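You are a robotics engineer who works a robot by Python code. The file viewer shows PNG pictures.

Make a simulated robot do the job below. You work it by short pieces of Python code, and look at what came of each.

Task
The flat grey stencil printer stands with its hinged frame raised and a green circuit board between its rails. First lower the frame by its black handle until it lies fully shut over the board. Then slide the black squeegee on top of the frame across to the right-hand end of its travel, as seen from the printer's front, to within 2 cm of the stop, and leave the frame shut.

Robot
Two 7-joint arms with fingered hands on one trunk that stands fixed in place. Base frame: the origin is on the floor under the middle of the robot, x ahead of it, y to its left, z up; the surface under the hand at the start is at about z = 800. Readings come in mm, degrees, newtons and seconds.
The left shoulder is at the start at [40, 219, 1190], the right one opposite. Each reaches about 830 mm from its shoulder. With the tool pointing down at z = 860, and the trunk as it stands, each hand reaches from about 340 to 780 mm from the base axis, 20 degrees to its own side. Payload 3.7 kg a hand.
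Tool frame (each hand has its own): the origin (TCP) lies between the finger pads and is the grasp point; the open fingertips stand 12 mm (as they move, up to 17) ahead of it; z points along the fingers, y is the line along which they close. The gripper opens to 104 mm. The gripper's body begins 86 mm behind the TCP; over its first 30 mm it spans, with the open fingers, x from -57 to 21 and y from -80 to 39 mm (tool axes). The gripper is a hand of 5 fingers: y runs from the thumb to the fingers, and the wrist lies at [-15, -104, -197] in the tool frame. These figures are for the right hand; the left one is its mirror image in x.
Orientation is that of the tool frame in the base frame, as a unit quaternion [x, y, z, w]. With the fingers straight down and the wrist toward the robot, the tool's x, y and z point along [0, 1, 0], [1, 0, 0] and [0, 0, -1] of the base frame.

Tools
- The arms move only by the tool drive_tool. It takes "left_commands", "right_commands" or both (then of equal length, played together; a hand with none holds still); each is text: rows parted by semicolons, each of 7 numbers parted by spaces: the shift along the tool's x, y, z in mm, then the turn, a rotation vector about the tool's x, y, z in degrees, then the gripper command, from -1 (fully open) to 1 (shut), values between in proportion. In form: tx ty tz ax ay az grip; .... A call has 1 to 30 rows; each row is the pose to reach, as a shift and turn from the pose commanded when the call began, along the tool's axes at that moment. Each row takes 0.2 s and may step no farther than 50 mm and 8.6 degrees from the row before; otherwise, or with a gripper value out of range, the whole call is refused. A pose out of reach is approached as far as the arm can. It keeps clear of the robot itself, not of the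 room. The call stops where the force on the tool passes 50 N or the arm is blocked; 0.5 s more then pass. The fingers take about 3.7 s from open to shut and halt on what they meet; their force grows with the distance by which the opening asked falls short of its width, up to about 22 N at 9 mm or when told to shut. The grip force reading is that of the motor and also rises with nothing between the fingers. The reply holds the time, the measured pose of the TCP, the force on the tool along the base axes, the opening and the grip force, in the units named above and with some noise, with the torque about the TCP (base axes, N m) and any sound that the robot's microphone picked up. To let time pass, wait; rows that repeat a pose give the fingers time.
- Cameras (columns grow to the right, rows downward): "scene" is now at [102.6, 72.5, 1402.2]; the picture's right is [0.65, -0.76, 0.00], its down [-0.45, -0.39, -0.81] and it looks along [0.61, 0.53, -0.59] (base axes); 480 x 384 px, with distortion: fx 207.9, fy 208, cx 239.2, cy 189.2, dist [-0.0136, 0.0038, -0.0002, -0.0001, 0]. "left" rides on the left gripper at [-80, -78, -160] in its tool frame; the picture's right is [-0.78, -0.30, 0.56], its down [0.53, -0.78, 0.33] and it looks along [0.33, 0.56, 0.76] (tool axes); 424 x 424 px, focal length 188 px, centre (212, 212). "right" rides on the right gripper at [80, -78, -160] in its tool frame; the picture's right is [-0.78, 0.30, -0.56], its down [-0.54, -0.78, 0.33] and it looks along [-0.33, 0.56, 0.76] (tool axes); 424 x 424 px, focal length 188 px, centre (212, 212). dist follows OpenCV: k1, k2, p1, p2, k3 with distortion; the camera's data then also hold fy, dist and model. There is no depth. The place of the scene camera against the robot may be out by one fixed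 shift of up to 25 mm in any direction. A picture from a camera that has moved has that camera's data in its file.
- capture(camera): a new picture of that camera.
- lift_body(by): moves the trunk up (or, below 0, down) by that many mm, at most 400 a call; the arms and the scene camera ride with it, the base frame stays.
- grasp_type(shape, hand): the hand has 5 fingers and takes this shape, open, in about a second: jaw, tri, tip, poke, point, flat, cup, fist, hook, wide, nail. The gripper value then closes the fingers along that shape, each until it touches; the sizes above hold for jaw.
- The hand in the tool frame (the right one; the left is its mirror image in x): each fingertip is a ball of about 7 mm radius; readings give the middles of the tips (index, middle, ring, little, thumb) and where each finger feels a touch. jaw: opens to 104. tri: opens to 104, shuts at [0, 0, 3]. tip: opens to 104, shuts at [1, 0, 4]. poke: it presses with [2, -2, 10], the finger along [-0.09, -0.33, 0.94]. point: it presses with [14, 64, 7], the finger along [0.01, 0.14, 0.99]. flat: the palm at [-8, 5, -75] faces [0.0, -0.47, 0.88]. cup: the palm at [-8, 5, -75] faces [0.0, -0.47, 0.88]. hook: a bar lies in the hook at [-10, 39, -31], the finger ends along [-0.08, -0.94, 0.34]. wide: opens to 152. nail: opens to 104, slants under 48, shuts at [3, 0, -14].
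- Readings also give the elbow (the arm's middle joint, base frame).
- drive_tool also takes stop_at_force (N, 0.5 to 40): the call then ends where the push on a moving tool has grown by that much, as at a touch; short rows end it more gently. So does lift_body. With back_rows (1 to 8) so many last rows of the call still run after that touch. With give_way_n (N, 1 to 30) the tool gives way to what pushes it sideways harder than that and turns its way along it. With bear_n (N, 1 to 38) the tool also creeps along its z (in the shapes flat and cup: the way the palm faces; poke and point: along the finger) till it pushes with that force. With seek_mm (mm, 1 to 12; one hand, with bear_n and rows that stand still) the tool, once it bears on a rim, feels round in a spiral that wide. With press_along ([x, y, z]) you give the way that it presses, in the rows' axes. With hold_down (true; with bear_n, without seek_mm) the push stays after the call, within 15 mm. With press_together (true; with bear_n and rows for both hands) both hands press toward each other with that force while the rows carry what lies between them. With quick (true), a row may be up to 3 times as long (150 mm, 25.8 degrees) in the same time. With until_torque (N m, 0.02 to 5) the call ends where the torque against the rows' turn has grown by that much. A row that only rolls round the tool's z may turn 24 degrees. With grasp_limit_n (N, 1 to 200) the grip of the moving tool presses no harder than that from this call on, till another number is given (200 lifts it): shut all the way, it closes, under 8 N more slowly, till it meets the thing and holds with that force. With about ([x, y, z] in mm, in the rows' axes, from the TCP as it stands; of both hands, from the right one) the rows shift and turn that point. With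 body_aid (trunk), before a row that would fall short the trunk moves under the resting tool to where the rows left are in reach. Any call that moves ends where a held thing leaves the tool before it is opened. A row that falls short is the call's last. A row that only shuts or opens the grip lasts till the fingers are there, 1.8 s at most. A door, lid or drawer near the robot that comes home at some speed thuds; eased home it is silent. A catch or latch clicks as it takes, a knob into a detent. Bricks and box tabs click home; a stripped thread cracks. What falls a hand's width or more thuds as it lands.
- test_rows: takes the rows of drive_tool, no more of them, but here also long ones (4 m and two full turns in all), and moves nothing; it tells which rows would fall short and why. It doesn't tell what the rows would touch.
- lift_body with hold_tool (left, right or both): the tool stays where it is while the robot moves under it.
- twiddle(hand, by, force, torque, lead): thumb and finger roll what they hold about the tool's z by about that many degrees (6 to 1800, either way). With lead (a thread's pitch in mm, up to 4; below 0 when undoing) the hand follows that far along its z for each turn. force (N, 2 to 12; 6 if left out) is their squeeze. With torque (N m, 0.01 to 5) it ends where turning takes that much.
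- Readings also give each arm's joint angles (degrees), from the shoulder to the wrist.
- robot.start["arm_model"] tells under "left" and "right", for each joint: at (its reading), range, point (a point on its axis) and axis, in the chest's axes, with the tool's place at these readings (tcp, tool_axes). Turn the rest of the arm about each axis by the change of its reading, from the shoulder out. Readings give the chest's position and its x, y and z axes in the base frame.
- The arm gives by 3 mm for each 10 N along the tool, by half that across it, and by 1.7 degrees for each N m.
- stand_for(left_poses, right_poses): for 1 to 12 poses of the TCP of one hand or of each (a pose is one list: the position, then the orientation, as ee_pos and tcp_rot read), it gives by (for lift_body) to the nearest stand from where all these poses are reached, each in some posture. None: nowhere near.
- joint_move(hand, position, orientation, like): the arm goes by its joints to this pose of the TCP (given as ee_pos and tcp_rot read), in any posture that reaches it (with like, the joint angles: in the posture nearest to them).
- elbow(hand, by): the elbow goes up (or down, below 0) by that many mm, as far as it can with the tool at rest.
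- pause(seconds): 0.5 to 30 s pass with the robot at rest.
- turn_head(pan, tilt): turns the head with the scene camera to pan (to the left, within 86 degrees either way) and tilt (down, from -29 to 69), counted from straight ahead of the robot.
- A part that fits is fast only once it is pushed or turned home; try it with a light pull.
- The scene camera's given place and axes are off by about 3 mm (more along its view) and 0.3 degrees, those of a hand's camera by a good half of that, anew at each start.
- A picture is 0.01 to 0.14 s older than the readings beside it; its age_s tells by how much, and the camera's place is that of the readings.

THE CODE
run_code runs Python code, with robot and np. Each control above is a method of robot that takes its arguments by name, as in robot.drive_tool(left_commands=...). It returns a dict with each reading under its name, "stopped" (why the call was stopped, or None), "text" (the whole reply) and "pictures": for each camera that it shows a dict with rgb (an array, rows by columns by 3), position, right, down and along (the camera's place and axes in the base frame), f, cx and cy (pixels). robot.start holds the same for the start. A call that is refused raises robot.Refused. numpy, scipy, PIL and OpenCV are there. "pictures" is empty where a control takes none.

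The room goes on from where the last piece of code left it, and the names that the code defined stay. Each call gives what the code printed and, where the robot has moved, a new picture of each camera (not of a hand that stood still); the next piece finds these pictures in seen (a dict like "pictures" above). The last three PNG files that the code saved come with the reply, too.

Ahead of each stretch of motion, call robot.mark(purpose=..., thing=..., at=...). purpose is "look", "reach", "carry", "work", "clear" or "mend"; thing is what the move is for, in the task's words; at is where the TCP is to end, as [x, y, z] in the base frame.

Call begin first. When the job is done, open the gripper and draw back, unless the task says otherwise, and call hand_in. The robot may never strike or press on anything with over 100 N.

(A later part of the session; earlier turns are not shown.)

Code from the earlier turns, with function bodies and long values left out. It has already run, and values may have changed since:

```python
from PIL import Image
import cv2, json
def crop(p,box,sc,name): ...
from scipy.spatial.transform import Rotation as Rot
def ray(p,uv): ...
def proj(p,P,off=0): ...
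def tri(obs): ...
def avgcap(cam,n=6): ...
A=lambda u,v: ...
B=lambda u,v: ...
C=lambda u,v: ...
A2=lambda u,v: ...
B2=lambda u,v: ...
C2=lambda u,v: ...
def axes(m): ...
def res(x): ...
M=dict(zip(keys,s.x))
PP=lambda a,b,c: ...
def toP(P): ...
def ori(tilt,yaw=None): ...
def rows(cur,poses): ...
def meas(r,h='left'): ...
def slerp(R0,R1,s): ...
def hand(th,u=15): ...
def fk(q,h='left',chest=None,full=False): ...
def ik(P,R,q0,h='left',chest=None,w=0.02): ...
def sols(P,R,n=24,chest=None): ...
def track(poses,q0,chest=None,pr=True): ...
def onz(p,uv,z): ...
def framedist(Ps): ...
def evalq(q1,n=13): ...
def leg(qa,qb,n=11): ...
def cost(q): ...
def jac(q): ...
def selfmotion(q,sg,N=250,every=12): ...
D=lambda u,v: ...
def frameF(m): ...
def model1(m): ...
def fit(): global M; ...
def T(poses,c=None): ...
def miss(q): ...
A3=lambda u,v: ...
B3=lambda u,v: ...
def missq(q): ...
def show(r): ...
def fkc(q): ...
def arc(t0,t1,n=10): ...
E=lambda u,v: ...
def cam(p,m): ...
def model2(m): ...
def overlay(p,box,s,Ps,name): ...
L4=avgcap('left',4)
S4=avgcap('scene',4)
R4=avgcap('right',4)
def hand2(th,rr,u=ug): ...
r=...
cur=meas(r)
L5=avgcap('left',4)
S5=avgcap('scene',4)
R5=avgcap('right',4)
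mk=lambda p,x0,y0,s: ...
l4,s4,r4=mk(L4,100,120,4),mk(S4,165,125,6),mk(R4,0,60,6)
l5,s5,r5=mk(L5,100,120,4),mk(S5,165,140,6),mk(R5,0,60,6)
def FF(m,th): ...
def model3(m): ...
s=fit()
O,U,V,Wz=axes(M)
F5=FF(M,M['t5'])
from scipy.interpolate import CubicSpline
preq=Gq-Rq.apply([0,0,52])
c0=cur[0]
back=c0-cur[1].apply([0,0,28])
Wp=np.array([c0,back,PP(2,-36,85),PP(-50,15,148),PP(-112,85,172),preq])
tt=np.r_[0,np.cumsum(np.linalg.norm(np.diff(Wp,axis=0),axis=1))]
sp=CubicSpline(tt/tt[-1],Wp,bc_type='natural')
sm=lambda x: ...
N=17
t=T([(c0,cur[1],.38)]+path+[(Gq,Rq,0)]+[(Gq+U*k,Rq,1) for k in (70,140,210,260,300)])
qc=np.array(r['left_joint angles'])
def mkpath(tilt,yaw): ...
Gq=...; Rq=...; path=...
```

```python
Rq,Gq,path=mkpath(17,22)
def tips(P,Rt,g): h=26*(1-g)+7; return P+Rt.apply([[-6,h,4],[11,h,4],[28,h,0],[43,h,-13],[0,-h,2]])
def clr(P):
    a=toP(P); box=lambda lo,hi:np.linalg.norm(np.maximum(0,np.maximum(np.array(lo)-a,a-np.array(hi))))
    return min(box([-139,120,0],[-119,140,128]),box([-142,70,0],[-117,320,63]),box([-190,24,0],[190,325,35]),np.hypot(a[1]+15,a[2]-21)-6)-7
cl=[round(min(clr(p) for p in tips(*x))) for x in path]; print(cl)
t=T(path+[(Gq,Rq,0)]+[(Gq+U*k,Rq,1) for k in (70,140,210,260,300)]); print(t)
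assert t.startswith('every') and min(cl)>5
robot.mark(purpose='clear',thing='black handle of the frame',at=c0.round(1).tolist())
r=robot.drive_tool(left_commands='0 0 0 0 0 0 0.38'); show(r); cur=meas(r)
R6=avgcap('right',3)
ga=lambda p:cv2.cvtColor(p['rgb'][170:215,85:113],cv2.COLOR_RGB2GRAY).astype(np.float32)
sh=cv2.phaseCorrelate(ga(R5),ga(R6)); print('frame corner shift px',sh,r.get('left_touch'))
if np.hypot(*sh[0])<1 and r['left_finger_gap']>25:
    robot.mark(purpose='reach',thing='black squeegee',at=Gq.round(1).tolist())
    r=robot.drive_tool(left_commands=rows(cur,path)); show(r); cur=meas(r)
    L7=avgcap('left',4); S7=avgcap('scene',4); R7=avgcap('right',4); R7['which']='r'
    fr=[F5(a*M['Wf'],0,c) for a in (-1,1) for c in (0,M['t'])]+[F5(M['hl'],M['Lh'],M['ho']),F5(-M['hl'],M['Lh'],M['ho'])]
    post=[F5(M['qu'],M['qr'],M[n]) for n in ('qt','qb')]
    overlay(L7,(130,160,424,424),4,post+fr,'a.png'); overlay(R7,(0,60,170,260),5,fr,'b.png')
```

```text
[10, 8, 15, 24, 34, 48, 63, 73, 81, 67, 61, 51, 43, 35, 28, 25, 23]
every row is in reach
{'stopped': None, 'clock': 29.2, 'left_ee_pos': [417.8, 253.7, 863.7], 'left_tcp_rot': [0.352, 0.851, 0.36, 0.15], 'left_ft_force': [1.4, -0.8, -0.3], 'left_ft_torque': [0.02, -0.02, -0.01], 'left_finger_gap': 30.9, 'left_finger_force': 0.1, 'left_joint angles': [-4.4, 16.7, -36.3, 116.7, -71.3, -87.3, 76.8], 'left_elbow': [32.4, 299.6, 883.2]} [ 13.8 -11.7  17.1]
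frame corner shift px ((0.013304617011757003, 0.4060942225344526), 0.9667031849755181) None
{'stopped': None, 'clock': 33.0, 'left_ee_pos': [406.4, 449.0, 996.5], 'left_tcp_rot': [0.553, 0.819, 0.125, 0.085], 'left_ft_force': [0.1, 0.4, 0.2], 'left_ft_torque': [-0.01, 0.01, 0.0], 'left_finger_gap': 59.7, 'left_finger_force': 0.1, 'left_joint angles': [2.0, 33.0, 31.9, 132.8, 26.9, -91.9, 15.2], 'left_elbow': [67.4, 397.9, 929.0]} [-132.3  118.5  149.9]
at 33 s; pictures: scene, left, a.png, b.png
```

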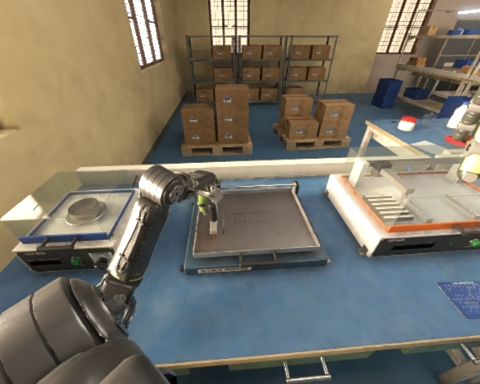

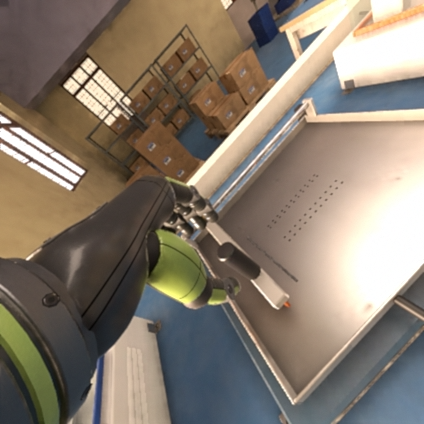

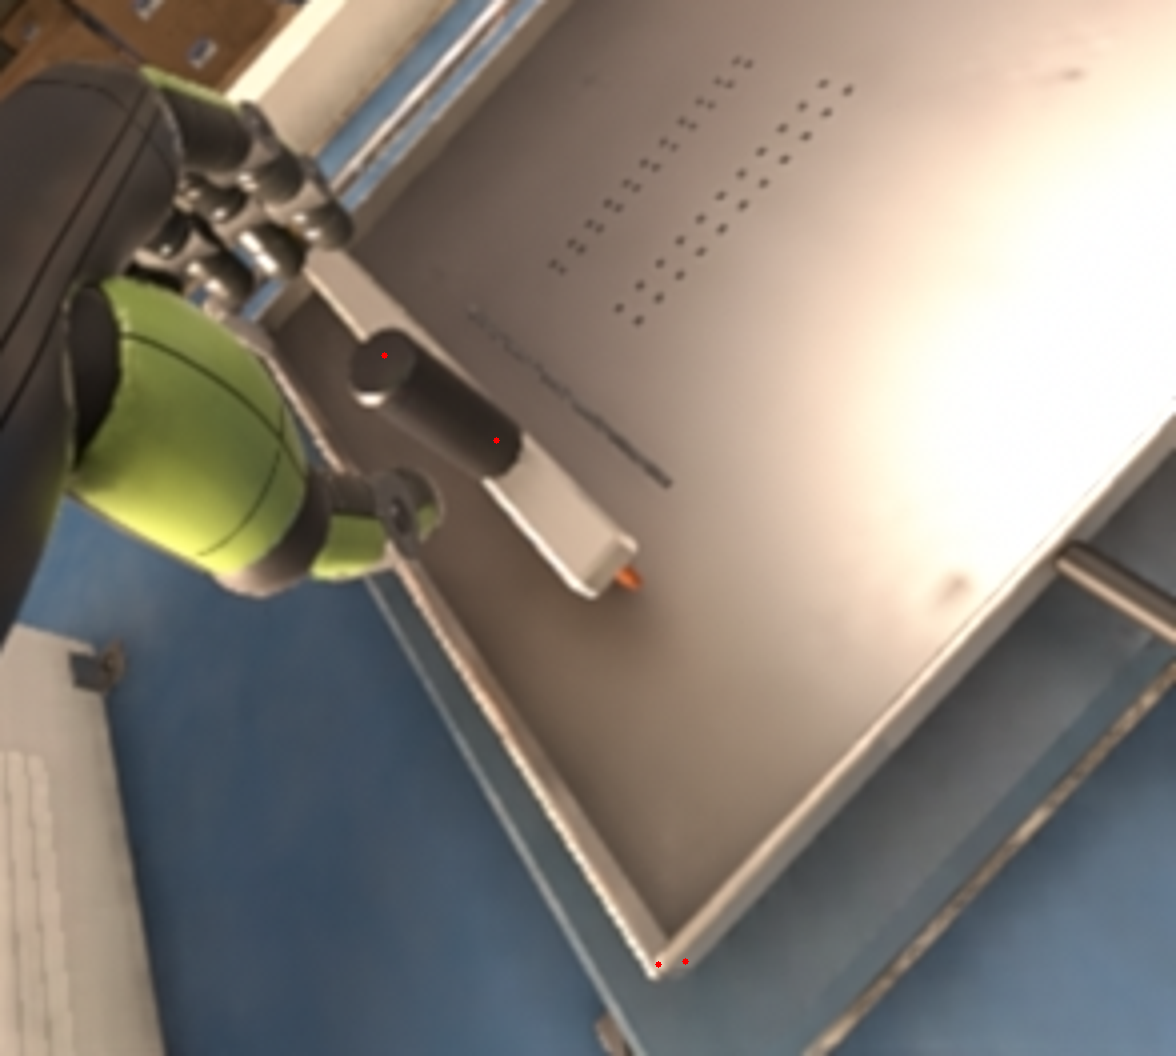

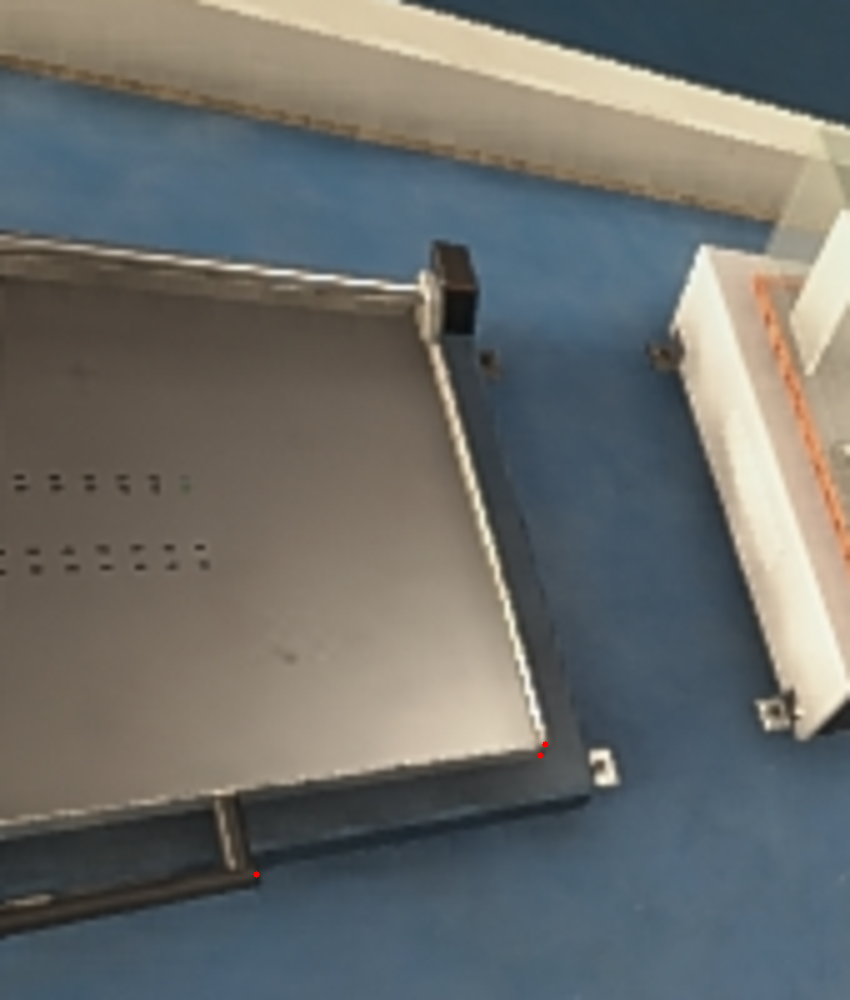

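```python
l7,r7=mk(L7,130,160,4),mk(R7,0,60,5)
def model4(m):
    F5=FF(m,m['t5'])
    return model3(m)+[(F5(m['qu'],m['qr'],m['qt']),[l7(383,365)]),(F5(m['qu'],m['qr'],m['qb']),[l7(497,449)]),(F5(-m['Wf'],0,m['t']),[l7(654,978)]),(F5(m['du'],m['dr'],0),[l7(1072,75),r7(290,656)])]
model=model4; s=fit(); O,U,V,Wz=axes(M); F5=FF(M,M['t5'])
top=F5(M['qu'],M['qr'],M['qt']); c7=cam(L7,M); d=ray(c7,l7(383,365)[1]); top2=c7['position']+d*((top-c7['position'])@d); print(toP(top),toP(top2))
Gq=top2-[0,0,21]-Rq.apply([2,0,0]); print(cur[1].inv().apply(Gq-cur[0]))
path=[(cur[0]+(Gq-cur[0])*s,slerp(cur[1],Rq,s),g) for s,g in [(.2,-.1),(.55,-.05),(.85,0),(1,.1)]]
robot.mark(purpose='reach',thing='black squeegee',at=Gq.round(1).tolist())
r=robot.drive_tool(left_commands=rows(cur,path+[(Gq,Rq,1)]),grasp_limit_n=22); print(r['text']); cur=meas(r); print(toP(cur[0]))
L8=avgcap('left',3); crop(L8,(150,170,310,330),6,'a.png')
```

```text
ox=416.3±1.1, oy=272.8±1.2, oz=847.8±1.6, yaw=45.0±0.1, W=210.3±1.1, Wf=189.2±0.4, Tv=196.4±1.2, Tw=311.2±1.3, th=64.7±0.2, L=303.0±2.4, t=18.6±0.4, Lh=40.7±0.7, ho=8.6±0.5, hl=56.0±0.4, pl=50.5±0.4, ru=93.7±0.4, rv0=101.6±1.2, rv1=220.1±1.3, rw=15.0±1.0, bu=217.6±0.9, bv=327.2±1.8, bw=42.2±1.9, sx=3.2±2.1, sy=4.0±2.1, sz=-11.8±2.1, rs0=-0.3±0.2, rs1=-0.1±0.1, rs2=-0.1±0.1, rl0=-0.1±0.1, rl1=-0.0±0.1, rl2=-0.0±0.1, rr0=0.0±0.1, rr1=0.1±0.1, rr2=-0.1±0.1, pl0=-0.1±0.9, pl1=-2.9±1.2, pl2=4.1±0.9, pr0=1.6±1.5, pr1=-1.0±1.3, pr2=-0.2±1.0, m10=939.1±9.2, m11=276.7±2.5, m12=910.7±7.6, m20=921.1±11.6, m21=270.0±2.8, m22=813.4±11.3, m30=694.3±8.3, m31=56.1±2.7, m32=827.4±13.4, dot0=639.9±1.4, dot1=372.2±1.3, dot2=1093.7±1.8, hv=342.5±3.4, hw=26.8±2.6, t4=24.2±0.5, t5=-0.2±0.8, qu=-129.7±0.5, qr=-107.1±0.9, qt=110.3±0.8, qb=45.6±1.4, dr=-74.2±0.8, du=86.7±0.5
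[-0.1  1.6  0.1  1.6 -0.7  0.7  0.6  0.4  0.   0.   0.   0.7 -0.   0.1
 -0.3 -0.4 -0.1  0.4 -0.2 -0.1 -0.3  1.1  0.1 -0.2 -0.  -0.2  0.8 -0.8
  0.2 -0.9 -0.   0.3 -0.6 -0.2 -0.2 -0.4 -0.2 -0.1  0.   0.4 -0.2 -0.
 -1.   1.4  0.5 -0.3 -0.1  0.1  0.1 -0.4]
[-129.666  129.629  125.898] [-129.96   129.573  125.891]
[ 1.252 -1.991 45.253]
clock: 36.0
left_ee_pos: [416.5, 453.5, 951.5]
left_tcp_rot: [0.556, 0.819, 0.12, 0.079]
left_ft_force: [0.1, -2.2, 0.1]
left_ft_torque: [-0.03, 0.04, -0.04]
left_finger_gap: 14.1
left_finger_force: 21.5
left_shape: jaw
left_fingertips: [[-6.4, 12.8, 4.3], [10.5, 18.5, 3.8], [26.9, 8.9, 0.5], [41.6, 11.1, -11.7], [-0.1, -13.8, 3.2]]
left_touch: [[-1.6, 11.2, 2.2], [10.5, 12.1, 3.1], -, -, [1.0, -10.4, 3.3]]
left_joint angles: [-1.7, 29.5, 29.9, 128.4, 23.5, -83.6, 13.0]
left_elbow: [48.4, 383.6, 917.3]
right_ee_pos: [426.7, 22.1, 1285.0]
right_tcp_rot: [0.707, 0.707, 0.0, 0.0]
right_ft_force: [0.5, 0.2, 0.0]
right_ft_torque: [0.05, -0.01, 0.01]
right_finger_gap: 103.7
right_finger_force: 0.1
right_shape: jaw
right_fingertips: [[6.2, 57.5, 3.3], [-11.1, 58.7, 4.4], [-28.0, 58.8, 0.0], [-43.2, 56.7, -19.0], [-0.4, -59.5, 2.2]]
right_joint angles: [138.1, 13.1, -91.9, 88.2, -79.2, 91.0, -104.9]
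right_elbow: [251.6, -267.9, 1418.5]
left joints allow a turn about the tool's z of: [220.0, -240.0]
trunk travel left (down, up): [-424.0, 47.0]
chest position: [1.3, 0.4, 1187.0]
chest axes: [[1.0, -0.0001, -0.0013], [0.0001, 1.0, -0.0012], [0.0013, 0.0012, 1.0]]
head pan, tilt: [40.8, 36.0]
[-127.602  127.942  103.671]
at 36 s; pictures: scene, left, a.png
```

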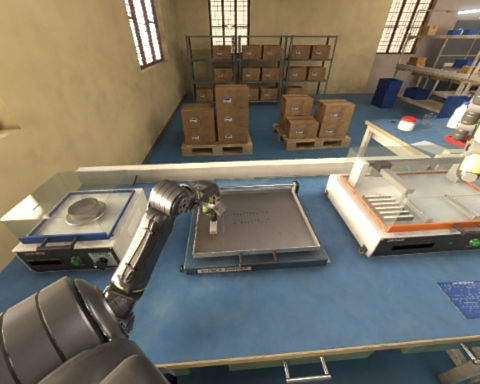

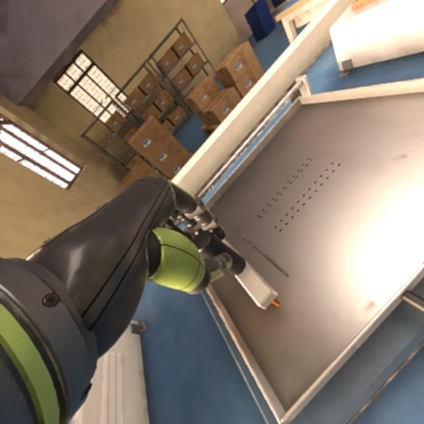

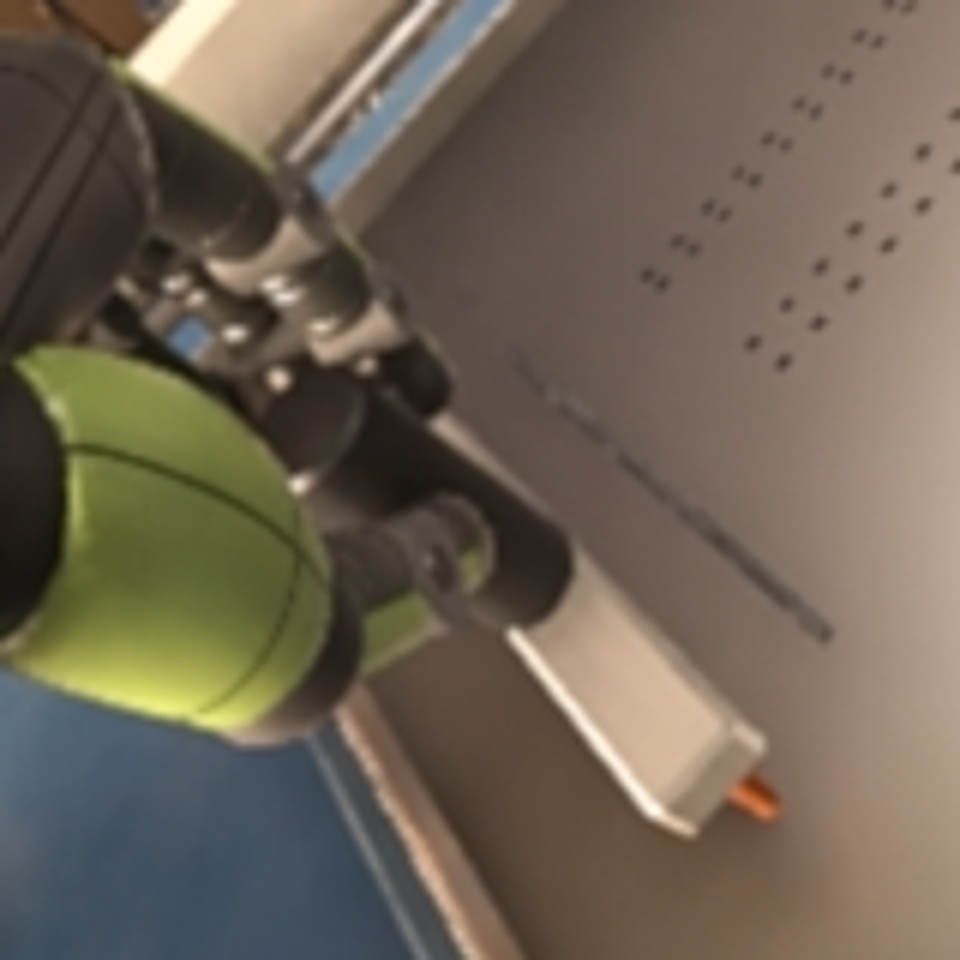

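```python
st=np.array([3,7,11,15]+[18]*8+[15,12,9,6,4.]); ds=np.cumsum(st); print(ds[-1])
cmd=(Gq,Rq); path=[(Gq+U*d,Rq,1) for d in ds]; print(T(path+[(Gq+U*300,Rq,1)],cmd))
robot.mark(purpose='work',thing='black squeegee, slid to the right-hand stop',at=(Gq+U*260).round(1).tolist())
r=robot.drive_tool(left_commands=rows(cmd,path)); show(r); print(r.get('left_touch'),r['left_fingertips'],np.array(r['left_ft_force'])@np.array([U,V,Wz]).T); cur=meas(r); cmd=path[-1][:2]
L9=avgcap('left',3); R9=avgcap('right',3); R9['which']='r'; crop(L9,(130,130,380,380),4,'a.png'); crop(R9,(0,60,170,260),5,'b.png')
```

```text
226.0
every row is in reach
{'stopped': 'stopped in row 5 (left hand): the held thing left the tool; the commanded pose is now the measured one', 'clock': 37.5, 'left_ee_pos': [447.6, 422.4, 953.2], 'left_tcp_rot': [0.554, 0.82, 0.121, 0.078], 'left_ft_force': [0.7, 1.0, 0.8], 'left_ft_torque': [0.0, -0.01, -0.03], 'left_finger_gap': 1.2, 'left_finger_force': 0.1, 'left_joint angles': [4.6, 28.3, 20.4, 127.1, 16.3, -85.6, 17.0], 'left_elbow': [80.1, 375.8, 915.4]} [-83.6 127.9 105.4]
[None, None, None, [44.0, 2.3, -13.9], None] [[-4.1, 9.5, 3.9], [10.8, 3.6, 2.5], [27.0, 4.0, -0.5], [42.2, 6.9, -11.7], [-1.4, -2.1, 0.8]] [-0.212  1.202  0.8  ]
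at 38 s; pictures: scene, left, a.png, b.png
```

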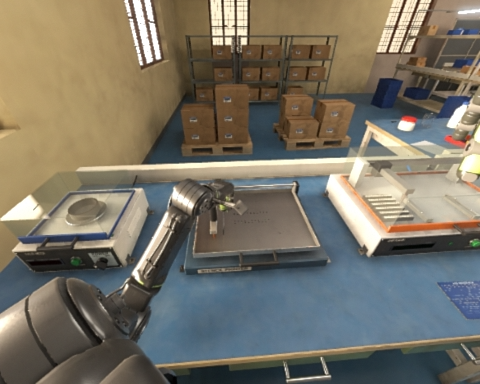

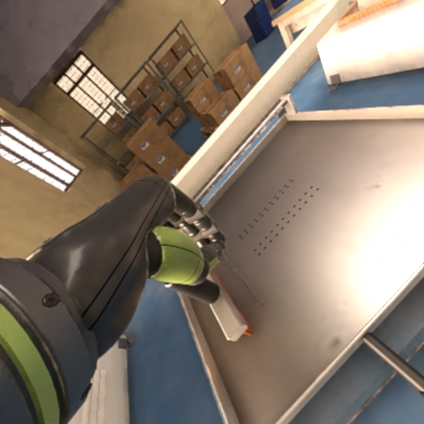

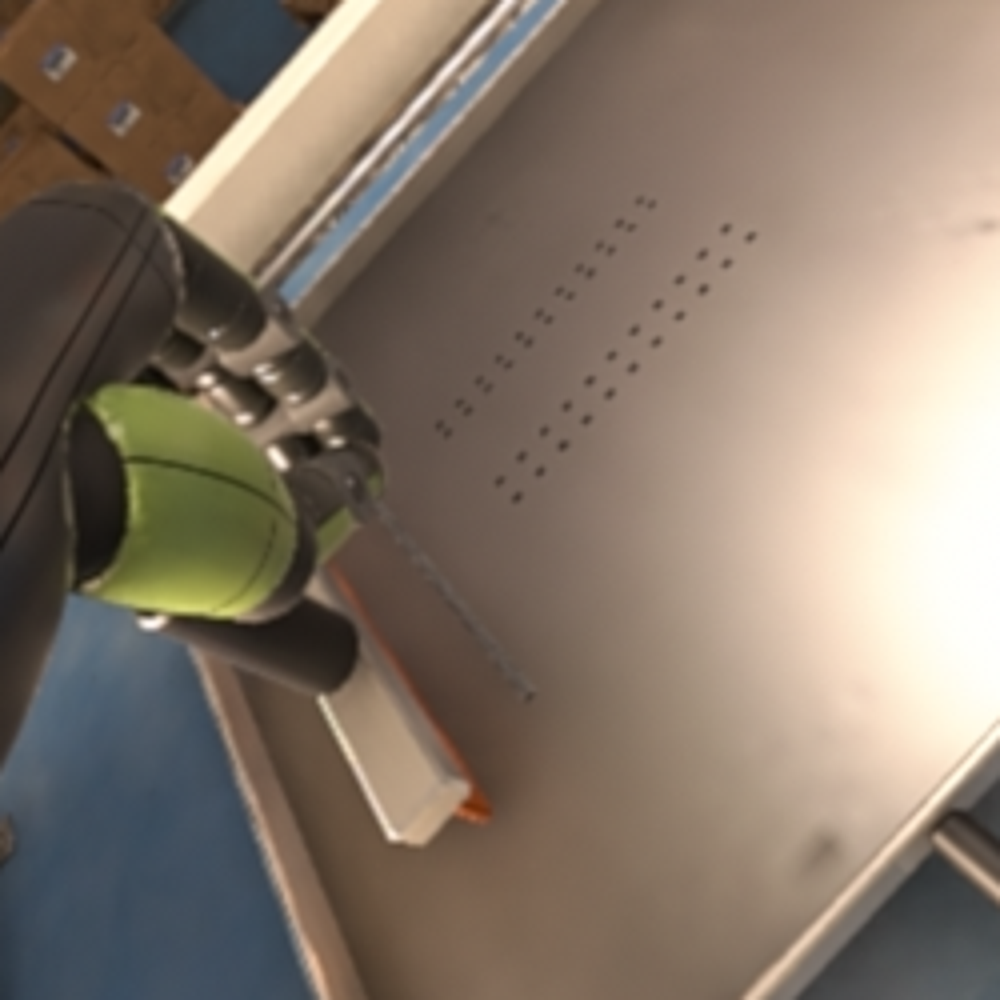

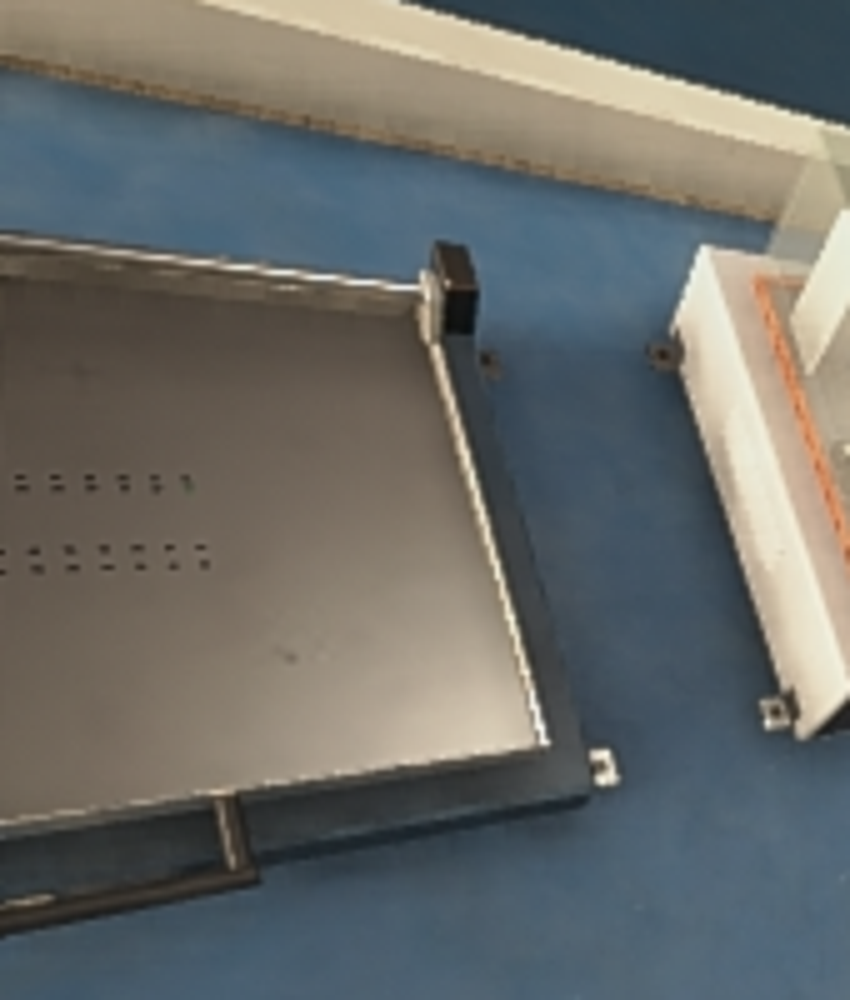

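```python
l9,l8=mk(L9,130,130,4),mk(L8,150,170,6)
def onw(o,w):
    q=cam(o[0],M); d=ray(q,o[1]); return toP(q['position']+d*(O[2]+w-q['position'][2])/d[2])
print('bar end left top',onw(l7(578,590),62),onw(l8(658,812),62),onw(l9(393,835),62))
print('blade tip',onw(l7(637,586),18),onw(l8(775,808),18),onw(l9(486,817),18))
print('post base',onw(l7(497,449),62),onw(l9(322,655),62))
qc=np.array(r['left_joint angles'])
for tilt,yaw in [(17,-20),(17,-35),(17,-45),(10,-45),(25,-45),(10,110),(10,135)]:
    Rn=ori(tilt,yaw); Gn=PP(-128,129.5,102)
    full=[(cur[0]+[0,0,40],slerp(cur[1],Rn,.3),0),(Gn+[0,0,45],Rn,0),(Gn,Rn,0)]+[(Gn+U*k,Rn,1) for k in (70,140,210,260,300)]
    print(tilt,yaw,T(full)); q=qc; out=[]
    for P,Rt,g in full: q,e=ik(P,Rt,q); out.append(q)
    for i in (2,6): pt=fk(out[i],full=True)[2]; print('   ',out[i].round(0),toP(pt[3]).round(0),toP(pt[5]).round(0))
```

```text
bar end left top [-139.774   80.466   62.   ] [-137.287   81.703   62.   ] [-135.972   82.29    62.   ]
blade tip [-131.691   88.997   18.   ] [-129.511   89.339   18.   ] [-129.699   89.841   18.   ]
post base [-129.771  129.122   62.   ] [-129.85   133.108   62.   ]
17 -20 every row is in reach
    [  4.  33.  42. 108.  65. -88. -35.] [-334. -152.   85.] [-277.   77.  260.]
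    [ 32.  17.   5.  95.  35. -77. -20.] [-170. -113.   96.] [-17.  77. 260.]
17 -35 every row is in reach
    [  9.  36.  40.  97.  74. -96. -49.] [-328. -125.  100.] [-286.  117.  260.]
    [ 36.  19.   7.  86.  49. -81. -36.] [-169.  -92.  113.] [-26. 117. 260.]
17 -45 every row is in reach
    [  14.   38.   37.   90.   78. -102.  -57.] [-322. -106.  113.] [-286.  145.  260.]
    [ 40.  21.   7.  78.  56. -85. -47.] [-164.  -78.  129.] [-26. 145. 260.]
10 -45 every row is in reach
    [  15.   41.   33.   91.   75. -103.  -53.] [-326.  -97.  123.] [-265.  145.  278.]
    [ 44.  22.   1.  76.  53. -88. -43.] [-159.  -66.  144.] [ -5. 145. 278.]
25 -45 every row is in reach
    [  13.   35.   42.   88.   82. -101.  -61.] [-315. -116.  102.] [-306.  145.  237.]
    [ 36.  18.  13.  79.  60. -83. -52.] [-165.  -94.  113.] [-46. 145. 237.]
10 110 left hand would fall short: row 8 (row 8: the arm is stretched; short by 28.0 mm and 0.0 degrees; no clear posture reaches the last pose from here; it does with the tool turned by [10.0, -28.0, -5.0] degrees about the base axes; with body_aid the robot looks for a place from which the rows are in reach)
    [  37.   -4.   23.   99.  -72. -109.   52.] [ -72. -169.  102.] [-10.  58. 278.]
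    [  72.  -13.   22.   26.  -71. -110.  101.] [  30. -135.  264.] [250.  58. 278.]
10 135 left hand would fall short: row 7, 8 (row 7: joint 6 at its end (1 is at the shoulder); short by 52.0 mm and 0.0 degrees; no clear posture reaches the last pose from here; with body_aid the robot looks for a place from which the rows are in reach)
    [  51.  -10.   39.   82.  -91. -110.   71.] [ -19. -152.  158.] [  9. 114. 278.]
    [  86.   -9.  105.    8. -139. -113.  130.] [  15. -101.  314.] [239.  86. 286.]
at 38 s; pictures: scene
```

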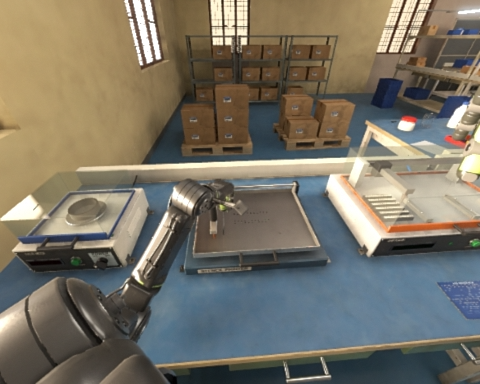

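```python
Rn=ori(19,-43); Gn=PP(-128.5,130,103)-Rn.apply([1,0,0]); pren=Gn-Rn.apply([0,0,50]); c0=cur[0]
Wp=np.array([c0,c0+[0,0,28]+2*V+1*U,PP(-98,130,158),PP(-128,129,163),pren]); tt=np.r_[0,np.cumsum(np.linalg.norm(np.diff(Wp,axis=0),axis=1))]
sp=CubicSpline(tt/tt[-1],Wp,bc_type='natural'); N=17
path=[(sp(.5*sm(k/N)+.5*k/N),slerp(cur[1],Rn,sm((k-3)/(N-3))),.7-.85*sm(k/7)) for k in range(1,N+1)]
print([round(min(clr(p) for p in tips(*x))) for x in path])
t=T(path+[(Gn,Rn,0)]+[(Gn+U*k,Rn,1) for k in (70,140,210,260,300)]); print(t); assert t.startswith('every')
robot.mark(purpose='mend',thing='black squeegee, new grip after it slipped',at=Gn.round(1).tolist())
r=robot.drive_tool(left_commands=rows(cur,path)); show(r); cur=meas(r)
L10=avgcap('left',4); post=[PP(-129.8,129.6,126),PP(-129.8,129.8,61)]; fr=[F5(a*M['Wf'],0,c) for a in (-1,1) for c in (0,M['t'])]+[F5(M['du'],M['dr'],0)]
overlay(L10,(150,170,310,330),6,post,'a.png'); overlay(L10,(0,0,424,424),3,post+fr,'b.png')
```

```text
[9, 13, 19, 23, 22, 19, 15, 13, 15, 16, 18, 21, 24, 27, 30, 29, 25]
every row is in reach
{'stopped': None, 'clock': 41.4, 'left_ee_pos': [405.0, 465.0, 996.0], 'left_tcp_rot': [0.903, 0.395, 0.065, 0.153], 'left_ft_force': [-0.4, -0.7, -0.2], 'left_ft_torque': [-0.02, 0.01, 0.05], 'left_finger_gap': 58.0, 'left_finger_force': 0.0, 'left_joint angles': [8.9, 47.1, 38.3, 93.6, 89.0, -97.4, -49.1], 'left_elbow': [90.8, 459.6, 986.6]} [-143.9  127.9  148.2]
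at 41 s; pictures: scene, left, a.png, b.png
```

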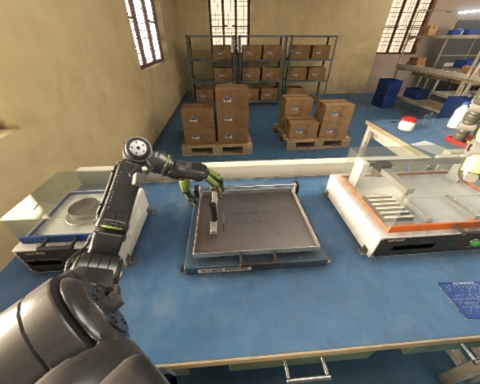

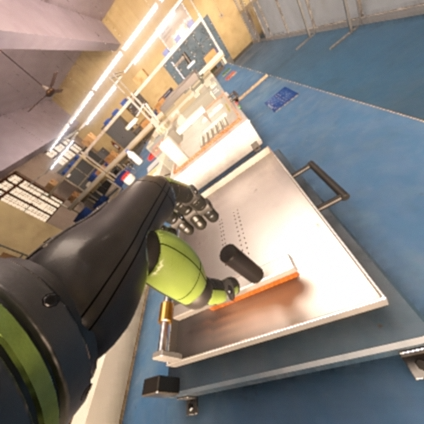

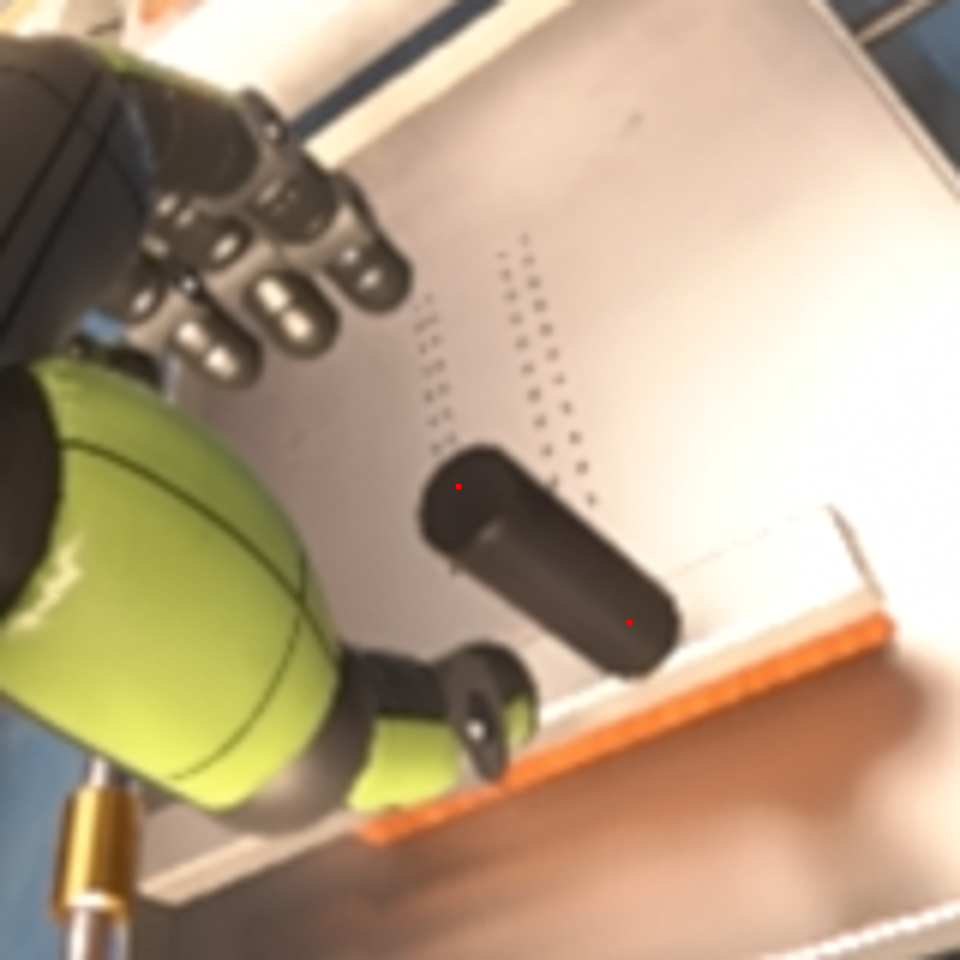

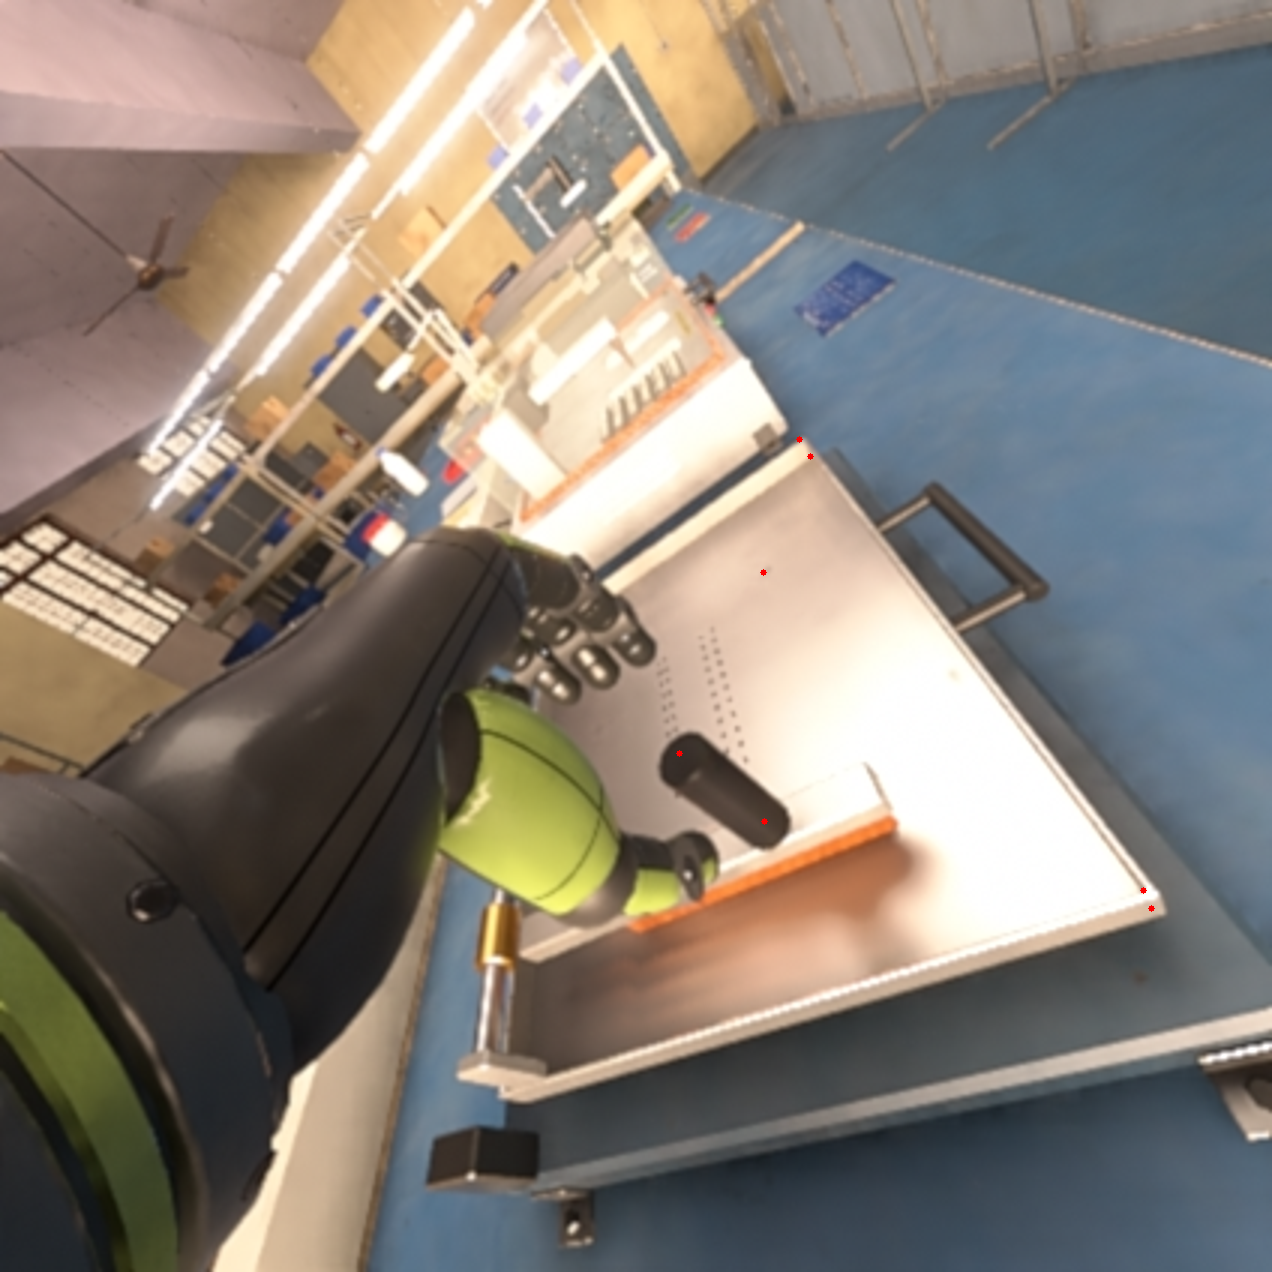

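```python
l10=mk(L10,150,170,6); l10b=mk(L10,0,0,3)
T8=(np.array([416.5,453.5,951.5]),Rot.from_quat([0.556,0.819,0.12,0.079])); pc=T8[0]+T8[1].apply([6.7,1.86,3.7]); print('touch',toP(pc))
def rawov(p,box,s,Ps,name):
    im=np.array(Image.fromarray(np.uint8(255*(p['rgb']/255.)**.6)).crop(box).resize(((box[2]-box[0])*s,(box[3]-box[1])*s),Image.BICUBIC))
    for col,q in [((255,0,0),p),((0,255,0),cam(p,M))]:
      for uv in proj(q,np.array(Ps)): cv2.circle(im,(int((uv[0]+.5-box[0])*s),int((uv[1]+.5-box[1])*s)),2,col,-1)
    Image.fromarray(im).save(name)
ring=lambda c,w:[PP(c[0]+10*np.cos(a),c[1]+10*np.sin(a),w) for a in np.linspace(0,6.28,17)]
c=toP(pc)
rawov(L8,(170,200,270,300),10,ring(c,126)+ring(c,61)+list(T8[0]+T8[1].apply([[-6.4,12.8,4.3],[-.1,-13.8,3.2]])),'a.png')
rawov(L10,(170,200,270,300),10,ring(c,126)+ring(c,61)+list(cur[0]+cur[1].apply(r['left_fingertips'])),'b.png')
rawov(L7,(170,200,270,300),10,ring(c,126)+ring(c,61),'c.png')
print(toP(tri([l7(383,365),l10(467,499)])[0]),toP(tri([l7(654,978),l10b(1157,894)])[0]),toP(tri([l7(497,449),l10(640,626),l9(322,655)])[0]))
```

```text
touch [-132.642  133.204  100.679]
[-132.617  131.509  120.395] [-194.178   19.837   28.697] [-132.766  129.78    58.067]
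at 41 s; pictures: a.png, b.png, c.png
```

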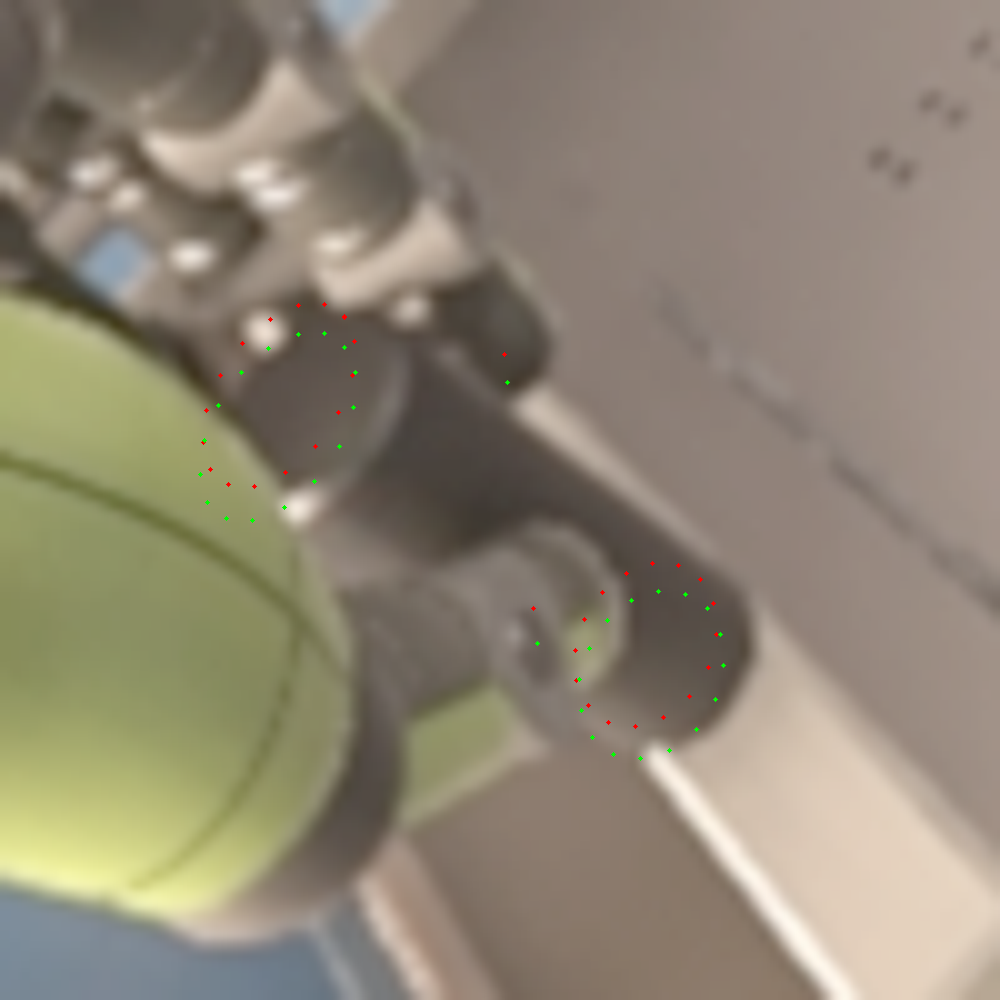

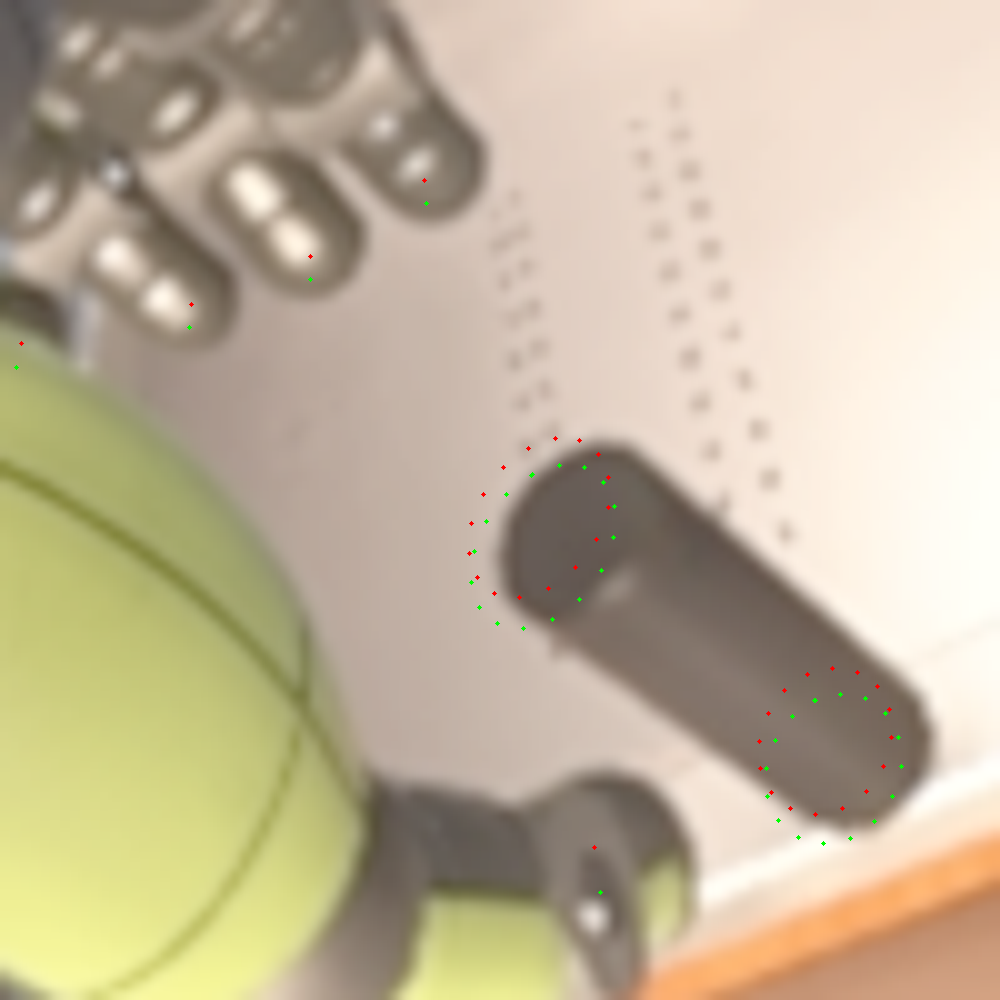

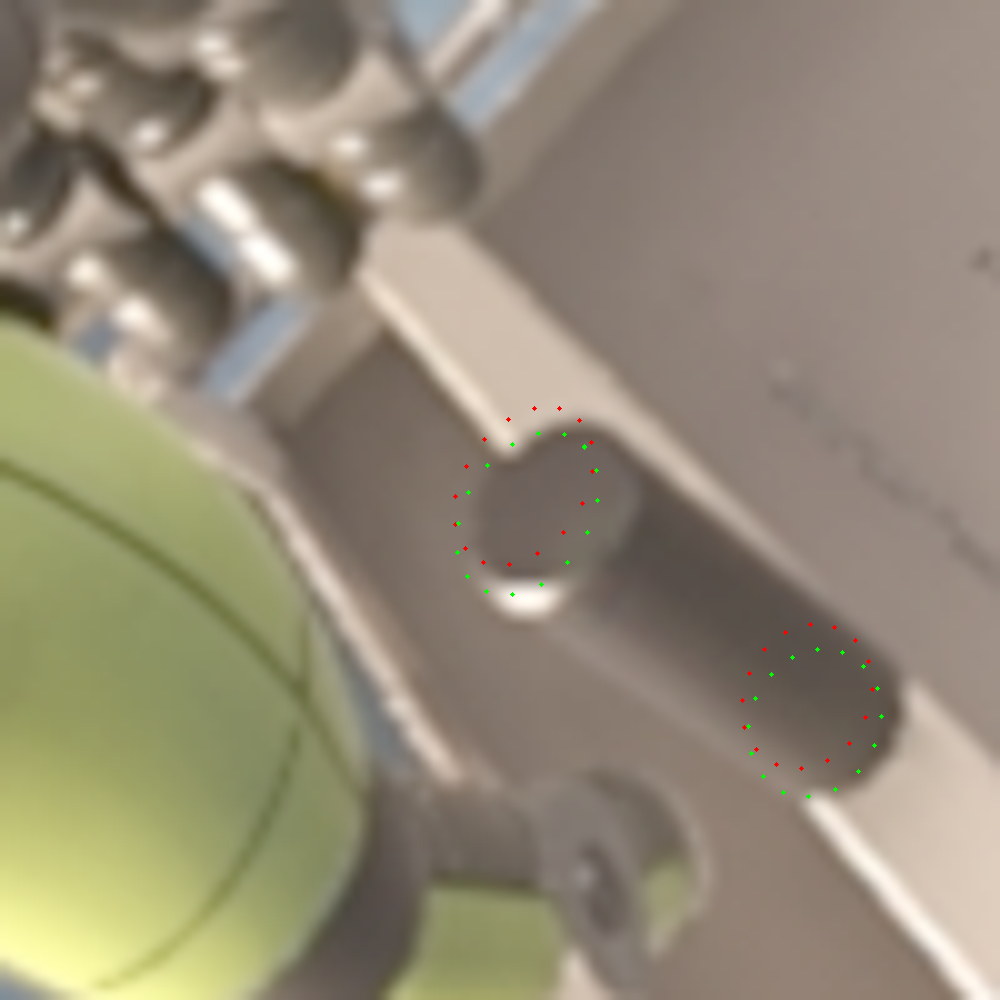

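```python
Gn=PP(-132.3,132,98)-Rn.apply([0.5,0,0])
path=[(cur[0]+(Gn-cur[0])*s,slerp(cur[1],Rn,s),g) for s,g in [(.2,-.1),(.55,-.05),(.85,0),(1,.1)]]
robot.mark(purpose='reach',thing='black squeegee',at=Gn.round(1).tolist())
r=robot.drive_tool(left_commands=rows(cur,path+[(Gn,Rn,1)]),grasp_limit_n=200); show(r); cur=meas(r)
def postc(r):
    t=np.array(r['left_fingertips'])[[0,1,4],:2]; A_=2*(t[1:]-t[0]); b=(t[1:]**2).sum(1)-(t[0]**2).sum(); c=np.linalg.solve(A_,b); return c,np.linalg.norm(c-t[0])
print(r.get('left_touch'),r['left_fingertips'],postc(r))
L11=avgcap('left',3); crop(L11,(150,170,310,330),6,'a.png')
```

```text
{'stopped': None, 'clock': 45.1, 'left_ee_pos': [414.4, 460.1, 947.7], 'left_tcp_rot': [0.906, 0.392, 0.065, 0.148], 'left_ft_force': [-0.2, 2.5, -0.1], 'left_ft_torque': [0.02, 0.05, 0.08], 'left_finger_gap': 15.7, 'left_finger_force': 21.9, 'left_joint angles': [6.8, 43.4, 36.1, 91.4, 85.8, -93.9, -55.0], 'left_elbow': [80.7, 443.6, 967.5]} [-133.8  131.1   99.9]
[[-5.0, 13.5, 3.1], [7.8, 11.9, 2.8], None, None, [0.8, -10.9, 3.6]] [[-7.1, 17.0, 3.7], [10.8, 15.1, 4.5], [27.2, 10.5, 1.8], [43.2, 12.0, -12.6], [-0.6, -14.4, 1.4]] (array([0.377, 2.175]), np.float64(16.603849320547894))
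at 45 s; pictures: scene, left, a.png
```

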